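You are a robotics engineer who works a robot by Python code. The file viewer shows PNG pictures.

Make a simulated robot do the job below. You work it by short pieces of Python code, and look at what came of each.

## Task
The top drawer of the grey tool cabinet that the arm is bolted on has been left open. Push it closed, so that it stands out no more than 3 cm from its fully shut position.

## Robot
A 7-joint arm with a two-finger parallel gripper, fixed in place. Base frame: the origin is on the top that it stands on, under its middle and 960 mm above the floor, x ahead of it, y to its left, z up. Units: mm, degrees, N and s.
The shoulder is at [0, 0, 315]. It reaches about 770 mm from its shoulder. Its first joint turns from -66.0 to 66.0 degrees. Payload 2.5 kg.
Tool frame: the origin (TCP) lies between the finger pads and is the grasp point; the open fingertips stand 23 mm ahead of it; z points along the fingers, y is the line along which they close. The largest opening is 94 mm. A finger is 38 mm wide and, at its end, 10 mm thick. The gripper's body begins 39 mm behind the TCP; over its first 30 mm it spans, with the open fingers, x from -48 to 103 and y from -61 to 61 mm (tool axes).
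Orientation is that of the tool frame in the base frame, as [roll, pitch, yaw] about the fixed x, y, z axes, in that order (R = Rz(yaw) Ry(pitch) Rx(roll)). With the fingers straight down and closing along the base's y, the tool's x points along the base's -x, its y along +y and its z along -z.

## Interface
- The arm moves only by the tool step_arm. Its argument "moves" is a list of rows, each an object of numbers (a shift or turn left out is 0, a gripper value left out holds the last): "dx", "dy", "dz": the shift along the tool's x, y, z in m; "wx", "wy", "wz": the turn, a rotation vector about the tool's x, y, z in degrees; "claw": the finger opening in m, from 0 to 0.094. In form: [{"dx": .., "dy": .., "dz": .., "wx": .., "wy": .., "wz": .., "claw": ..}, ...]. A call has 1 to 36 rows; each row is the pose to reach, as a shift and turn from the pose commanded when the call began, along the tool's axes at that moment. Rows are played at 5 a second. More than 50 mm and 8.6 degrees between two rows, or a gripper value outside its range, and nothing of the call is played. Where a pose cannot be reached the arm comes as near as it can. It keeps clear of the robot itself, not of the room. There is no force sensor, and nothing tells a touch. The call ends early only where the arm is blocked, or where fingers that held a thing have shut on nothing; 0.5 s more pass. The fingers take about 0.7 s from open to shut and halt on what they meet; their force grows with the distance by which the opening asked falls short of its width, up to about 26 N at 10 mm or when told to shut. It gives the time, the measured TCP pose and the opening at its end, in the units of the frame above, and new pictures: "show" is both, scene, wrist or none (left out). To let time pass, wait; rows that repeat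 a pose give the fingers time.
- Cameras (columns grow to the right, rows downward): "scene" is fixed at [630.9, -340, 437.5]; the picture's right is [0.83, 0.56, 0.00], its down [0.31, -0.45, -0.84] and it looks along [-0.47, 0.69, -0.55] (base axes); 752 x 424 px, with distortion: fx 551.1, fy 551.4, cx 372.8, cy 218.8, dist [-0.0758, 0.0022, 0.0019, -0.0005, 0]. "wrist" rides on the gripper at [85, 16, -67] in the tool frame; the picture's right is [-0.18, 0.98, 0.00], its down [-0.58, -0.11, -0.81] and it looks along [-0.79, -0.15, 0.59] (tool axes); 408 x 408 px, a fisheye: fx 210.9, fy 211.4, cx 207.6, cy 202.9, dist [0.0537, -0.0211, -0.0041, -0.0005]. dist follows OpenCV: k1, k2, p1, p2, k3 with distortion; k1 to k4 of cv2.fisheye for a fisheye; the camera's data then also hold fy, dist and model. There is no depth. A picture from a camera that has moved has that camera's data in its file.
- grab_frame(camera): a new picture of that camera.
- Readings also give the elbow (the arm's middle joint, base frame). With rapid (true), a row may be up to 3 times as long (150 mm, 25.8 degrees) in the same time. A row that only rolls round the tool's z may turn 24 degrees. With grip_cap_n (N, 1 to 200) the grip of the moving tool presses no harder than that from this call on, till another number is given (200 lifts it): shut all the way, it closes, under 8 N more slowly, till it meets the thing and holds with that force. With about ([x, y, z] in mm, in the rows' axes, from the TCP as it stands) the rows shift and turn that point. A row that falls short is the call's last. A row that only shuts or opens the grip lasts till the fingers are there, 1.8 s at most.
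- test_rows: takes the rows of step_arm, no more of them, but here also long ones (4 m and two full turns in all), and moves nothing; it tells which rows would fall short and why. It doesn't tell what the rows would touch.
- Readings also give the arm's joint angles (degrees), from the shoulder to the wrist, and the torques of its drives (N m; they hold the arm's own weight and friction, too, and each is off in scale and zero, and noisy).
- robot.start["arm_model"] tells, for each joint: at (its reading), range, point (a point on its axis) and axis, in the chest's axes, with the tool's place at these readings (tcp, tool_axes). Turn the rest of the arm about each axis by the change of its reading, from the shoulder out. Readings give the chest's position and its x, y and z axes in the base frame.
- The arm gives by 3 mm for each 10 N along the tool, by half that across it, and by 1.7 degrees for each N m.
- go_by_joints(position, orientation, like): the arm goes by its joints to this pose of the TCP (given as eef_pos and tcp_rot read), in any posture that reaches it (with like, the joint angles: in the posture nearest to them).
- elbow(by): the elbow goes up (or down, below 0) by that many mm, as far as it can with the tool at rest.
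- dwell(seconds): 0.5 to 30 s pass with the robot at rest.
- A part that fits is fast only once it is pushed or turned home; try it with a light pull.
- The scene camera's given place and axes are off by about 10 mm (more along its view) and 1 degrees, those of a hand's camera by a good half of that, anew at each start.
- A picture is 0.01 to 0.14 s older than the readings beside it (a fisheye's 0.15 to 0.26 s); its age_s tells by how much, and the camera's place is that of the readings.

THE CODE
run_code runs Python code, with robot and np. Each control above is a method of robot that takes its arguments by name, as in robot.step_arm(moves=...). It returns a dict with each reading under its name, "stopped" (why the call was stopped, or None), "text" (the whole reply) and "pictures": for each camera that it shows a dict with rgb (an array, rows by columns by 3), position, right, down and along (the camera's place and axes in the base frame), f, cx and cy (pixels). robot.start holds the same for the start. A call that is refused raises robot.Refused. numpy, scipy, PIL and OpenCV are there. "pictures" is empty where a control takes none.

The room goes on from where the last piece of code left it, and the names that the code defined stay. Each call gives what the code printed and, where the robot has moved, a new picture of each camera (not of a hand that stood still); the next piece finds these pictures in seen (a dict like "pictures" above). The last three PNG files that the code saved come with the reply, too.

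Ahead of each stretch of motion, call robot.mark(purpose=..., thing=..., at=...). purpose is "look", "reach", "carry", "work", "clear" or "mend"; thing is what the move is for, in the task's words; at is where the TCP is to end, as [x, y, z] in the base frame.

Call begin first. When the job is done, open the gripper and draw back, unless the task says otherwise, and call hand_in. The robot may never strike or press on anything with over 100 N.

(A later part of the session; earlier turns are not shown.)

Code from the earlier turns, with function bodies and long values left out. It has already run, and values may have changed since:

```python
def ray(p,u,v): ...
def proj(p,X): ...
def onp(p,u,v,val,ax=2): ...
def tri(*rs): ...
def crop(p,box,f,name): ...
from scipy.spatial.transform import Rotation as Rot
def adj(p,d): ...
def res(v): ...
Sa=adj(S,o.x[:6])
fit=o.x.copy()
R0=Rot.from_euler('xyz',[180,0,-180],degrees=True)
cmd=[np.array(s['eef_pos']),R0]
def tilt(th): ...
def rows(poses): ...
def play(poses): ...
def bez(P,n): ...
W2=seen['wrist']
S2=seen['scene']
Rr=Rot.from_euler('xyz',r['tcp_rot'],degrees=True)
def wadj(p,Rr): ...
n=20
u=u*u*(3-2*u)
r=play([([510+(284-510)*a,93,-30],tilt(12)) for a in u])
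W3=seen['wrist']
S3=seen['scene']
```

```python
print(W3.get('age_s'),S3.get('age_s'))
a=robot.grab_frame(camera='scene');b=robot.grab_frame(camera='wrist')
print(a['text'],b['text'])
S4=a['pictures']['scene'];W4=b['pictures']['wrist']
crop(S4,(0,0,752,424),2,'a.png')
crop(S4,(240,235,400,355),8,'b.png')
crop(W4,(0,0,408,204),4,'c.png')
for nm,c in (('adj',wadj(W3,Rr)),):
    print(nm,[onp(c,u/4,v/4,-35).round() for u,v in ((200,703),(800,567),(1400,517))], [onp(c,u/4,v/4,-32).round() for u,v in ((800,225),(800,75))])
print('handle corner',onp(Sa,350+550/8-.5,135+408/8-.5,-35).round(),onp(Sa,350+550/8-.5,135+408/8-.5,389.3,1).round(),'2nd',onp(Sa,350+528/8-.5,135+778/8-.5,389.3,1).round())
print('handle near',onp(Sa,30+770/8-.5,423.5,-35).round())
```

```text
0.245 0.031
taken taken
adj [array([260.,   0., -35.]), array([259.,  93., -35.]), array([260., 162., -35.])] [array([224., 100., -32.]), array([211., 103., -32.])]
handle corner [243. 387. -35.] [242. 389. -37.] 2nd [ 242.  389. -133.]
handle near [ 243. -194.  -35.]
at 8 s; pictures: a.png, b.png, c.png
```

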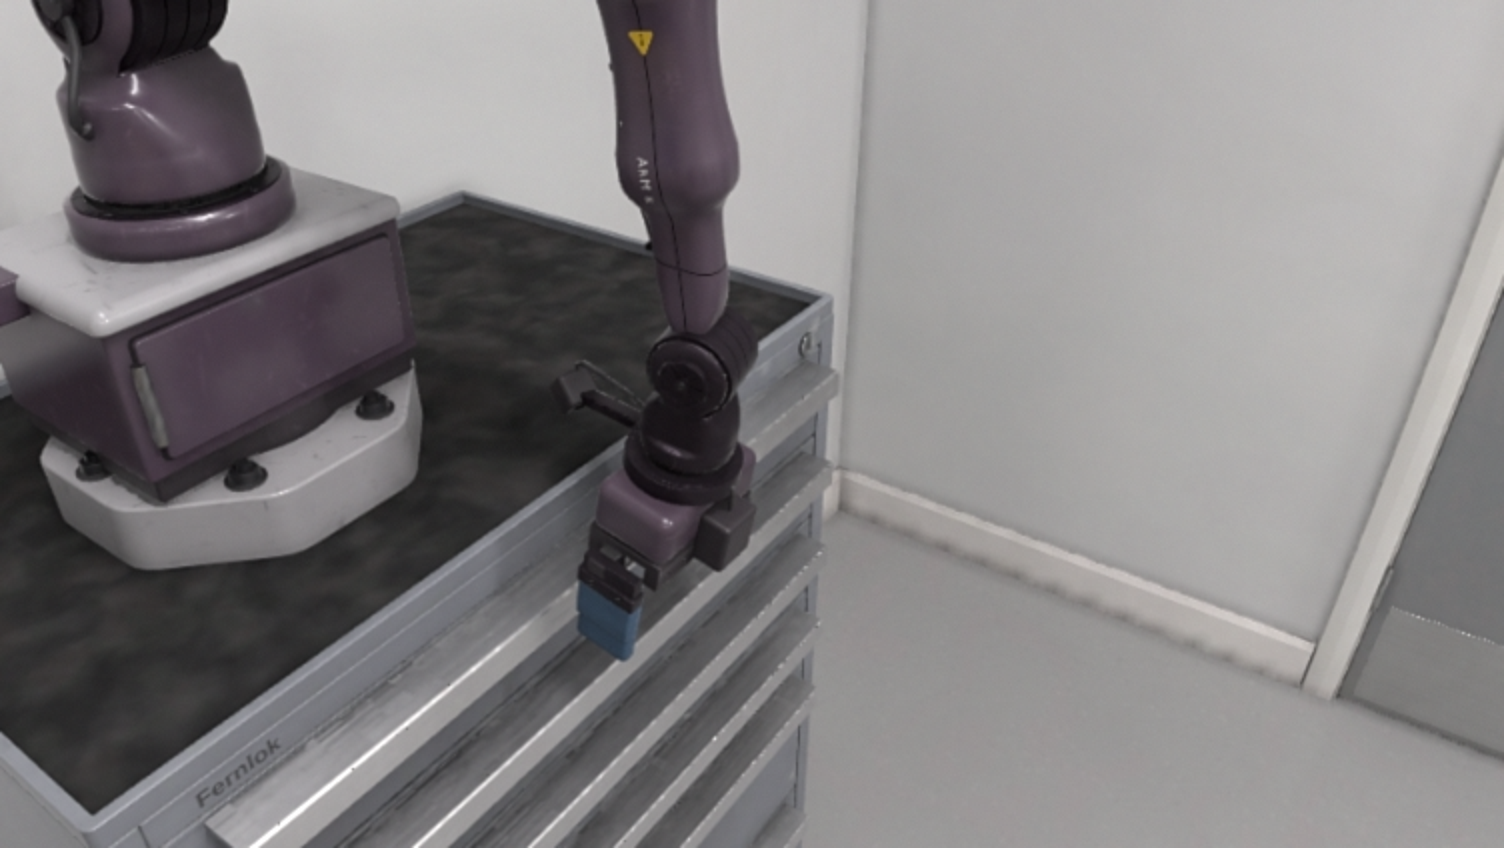

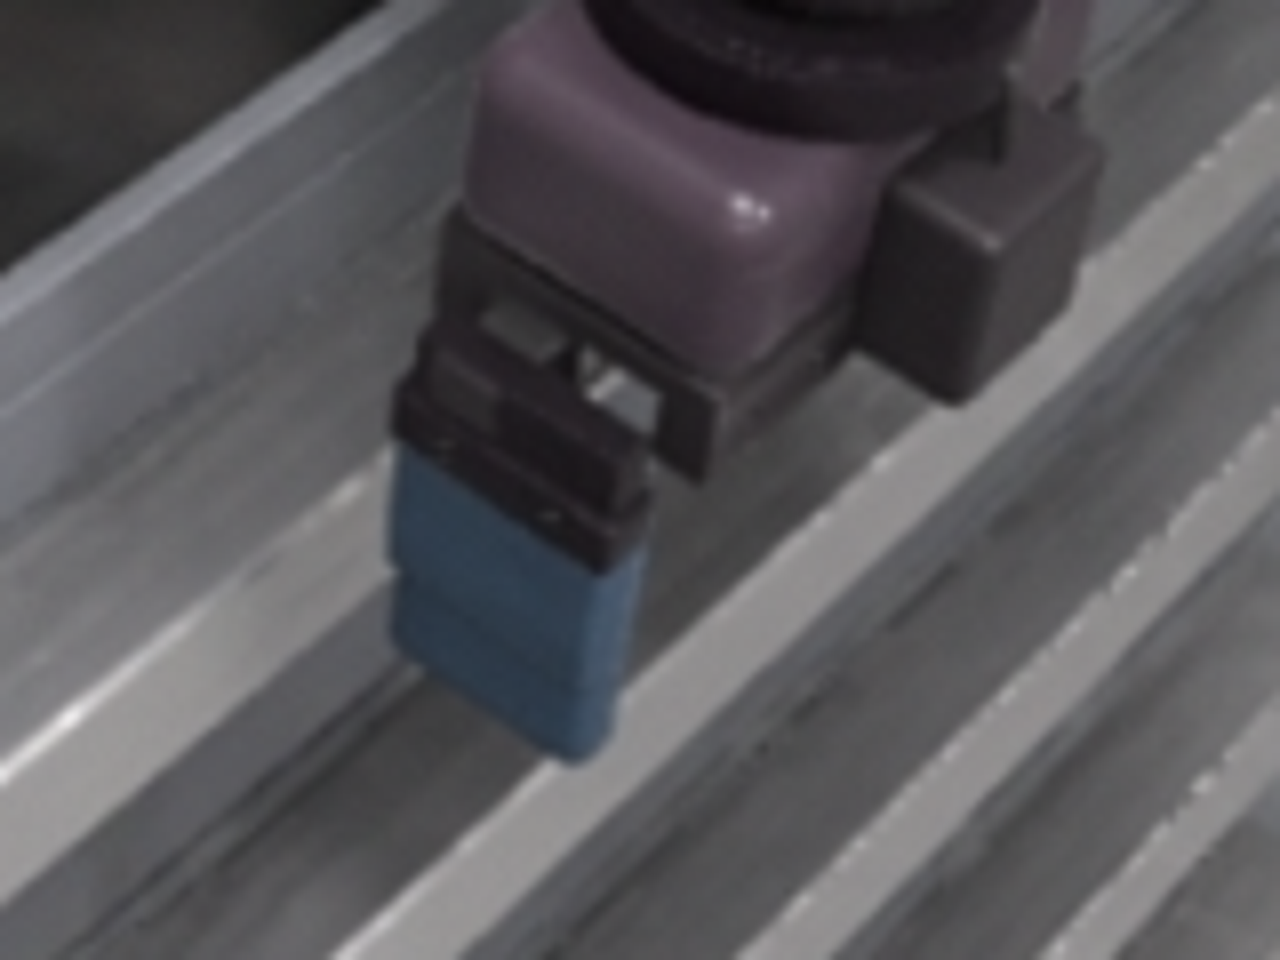

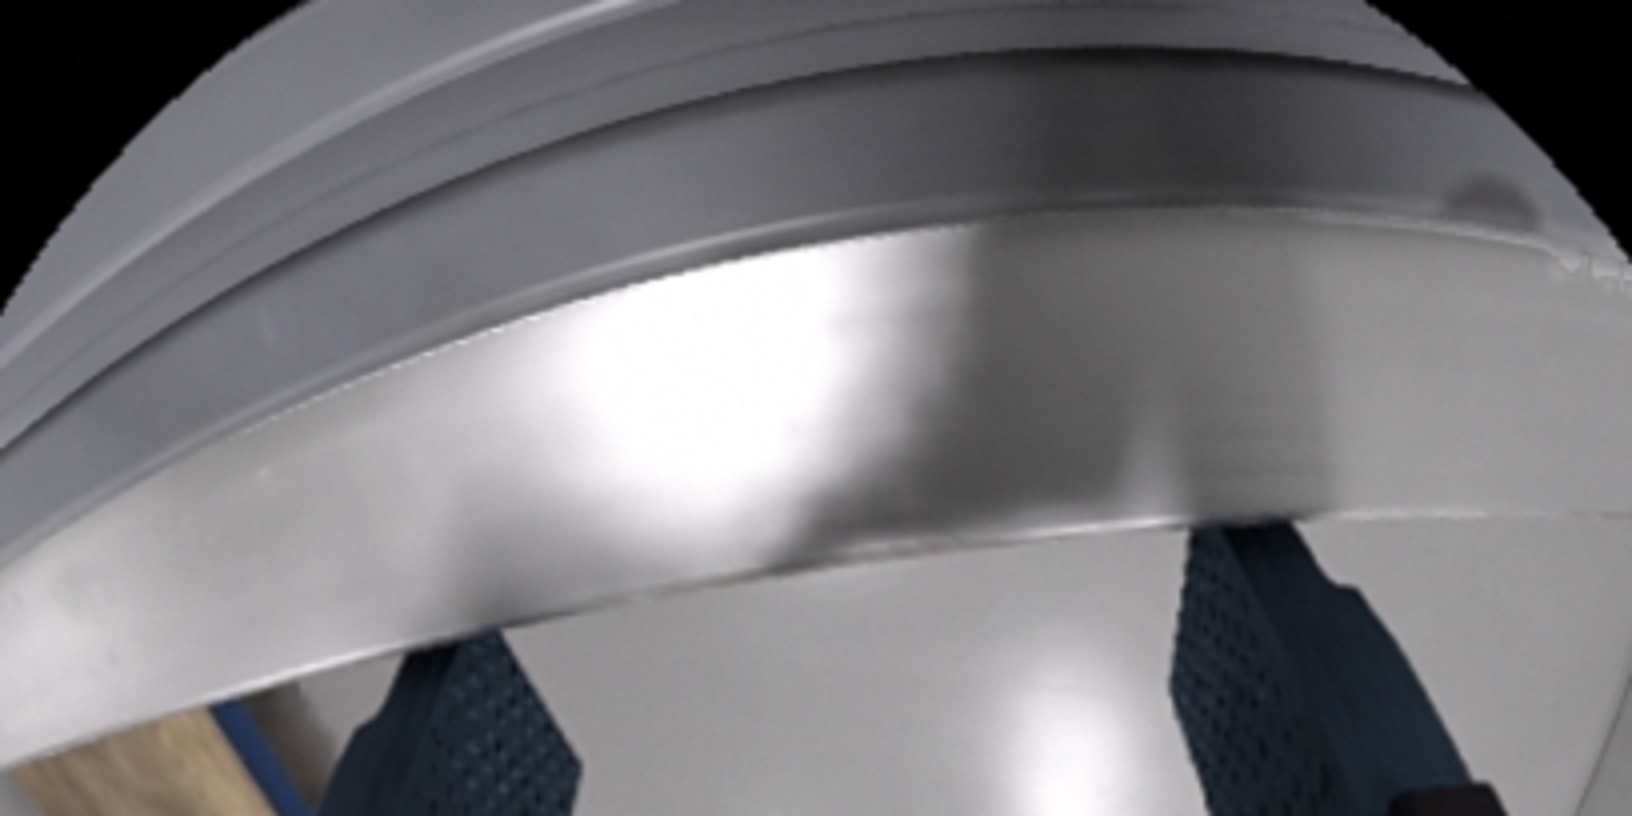

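```python
robot.mark(purpose='clear',thing='top drawer of the grey tool cabinet',at=[360,93,90])
pts,u=bez([cmd[0],[325,93,-20],[352,93,30],[360,93,90]],8)
r=play([(p,tilt(12)) for p in pts])
```

```text
clock: 9.5
eef_pos: [359.8, 94.6, 89.0]
tcp_rot: [-180.0, -12.0, -179.7]
gripper_width: 94.1
joint angles: [-11.7, 46.1, 2.2, 104.4, 1.7, 41.1, 11.8]
joint torques: [0.3, -13.59, 1.03, -4.22, 0.03, 0.59, 0.09]
elbow: [229.6, 50.4, 501.6]
joints allow a turn about the tool's z of: [200.0, -230.0]
chest position: [-1.0, -1.7, 315.5]
chest axes: [[1.0, 0.0, 0.0], [0.0, 1.0, 0.0], [0.0, 0.0, 1.0]]
at 10 s; pictures: scene, wrist
```

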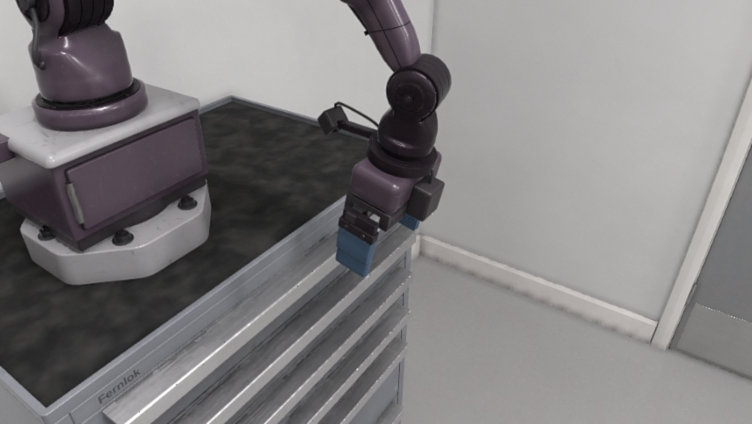

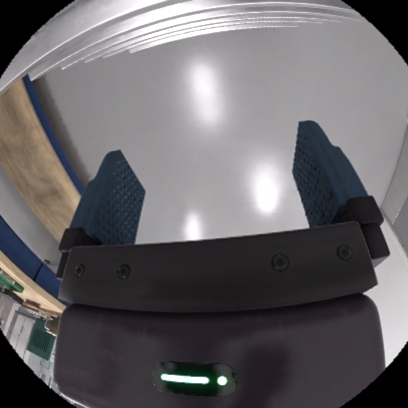

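```python
S5=seen['scene'];crop(S5,(30,344,190,424),8,'a.png')
for v in (380,400,420):
    row=S5['rgb'][v,110:195].astype(float).sum(1);uu=110+int(np.argmax(row));print(uu,v,onp(Sa,uu,v,-35).round())
```

```text
180 380 [ 243. -125.  -35.]
155 400 [ 243. -158.  -35.]
130 420 [ 243. -189.  -35.]
at 10 s; pictures: a.png
```

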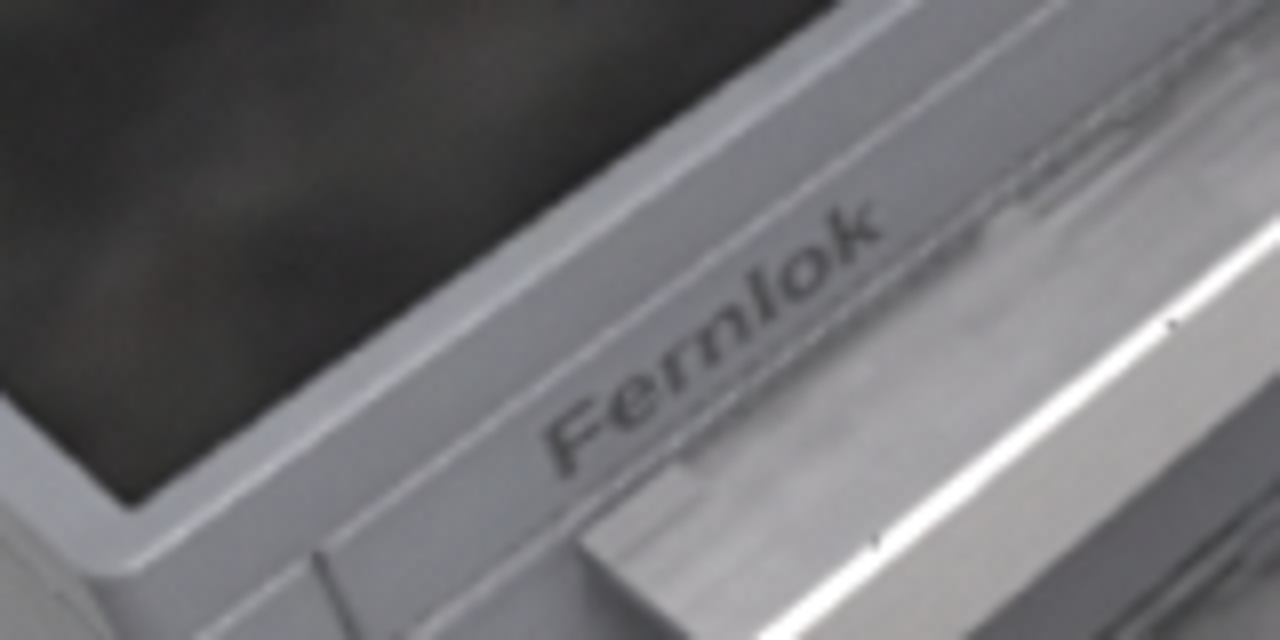

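Request:
hand_in()

```text
Handed in.
```

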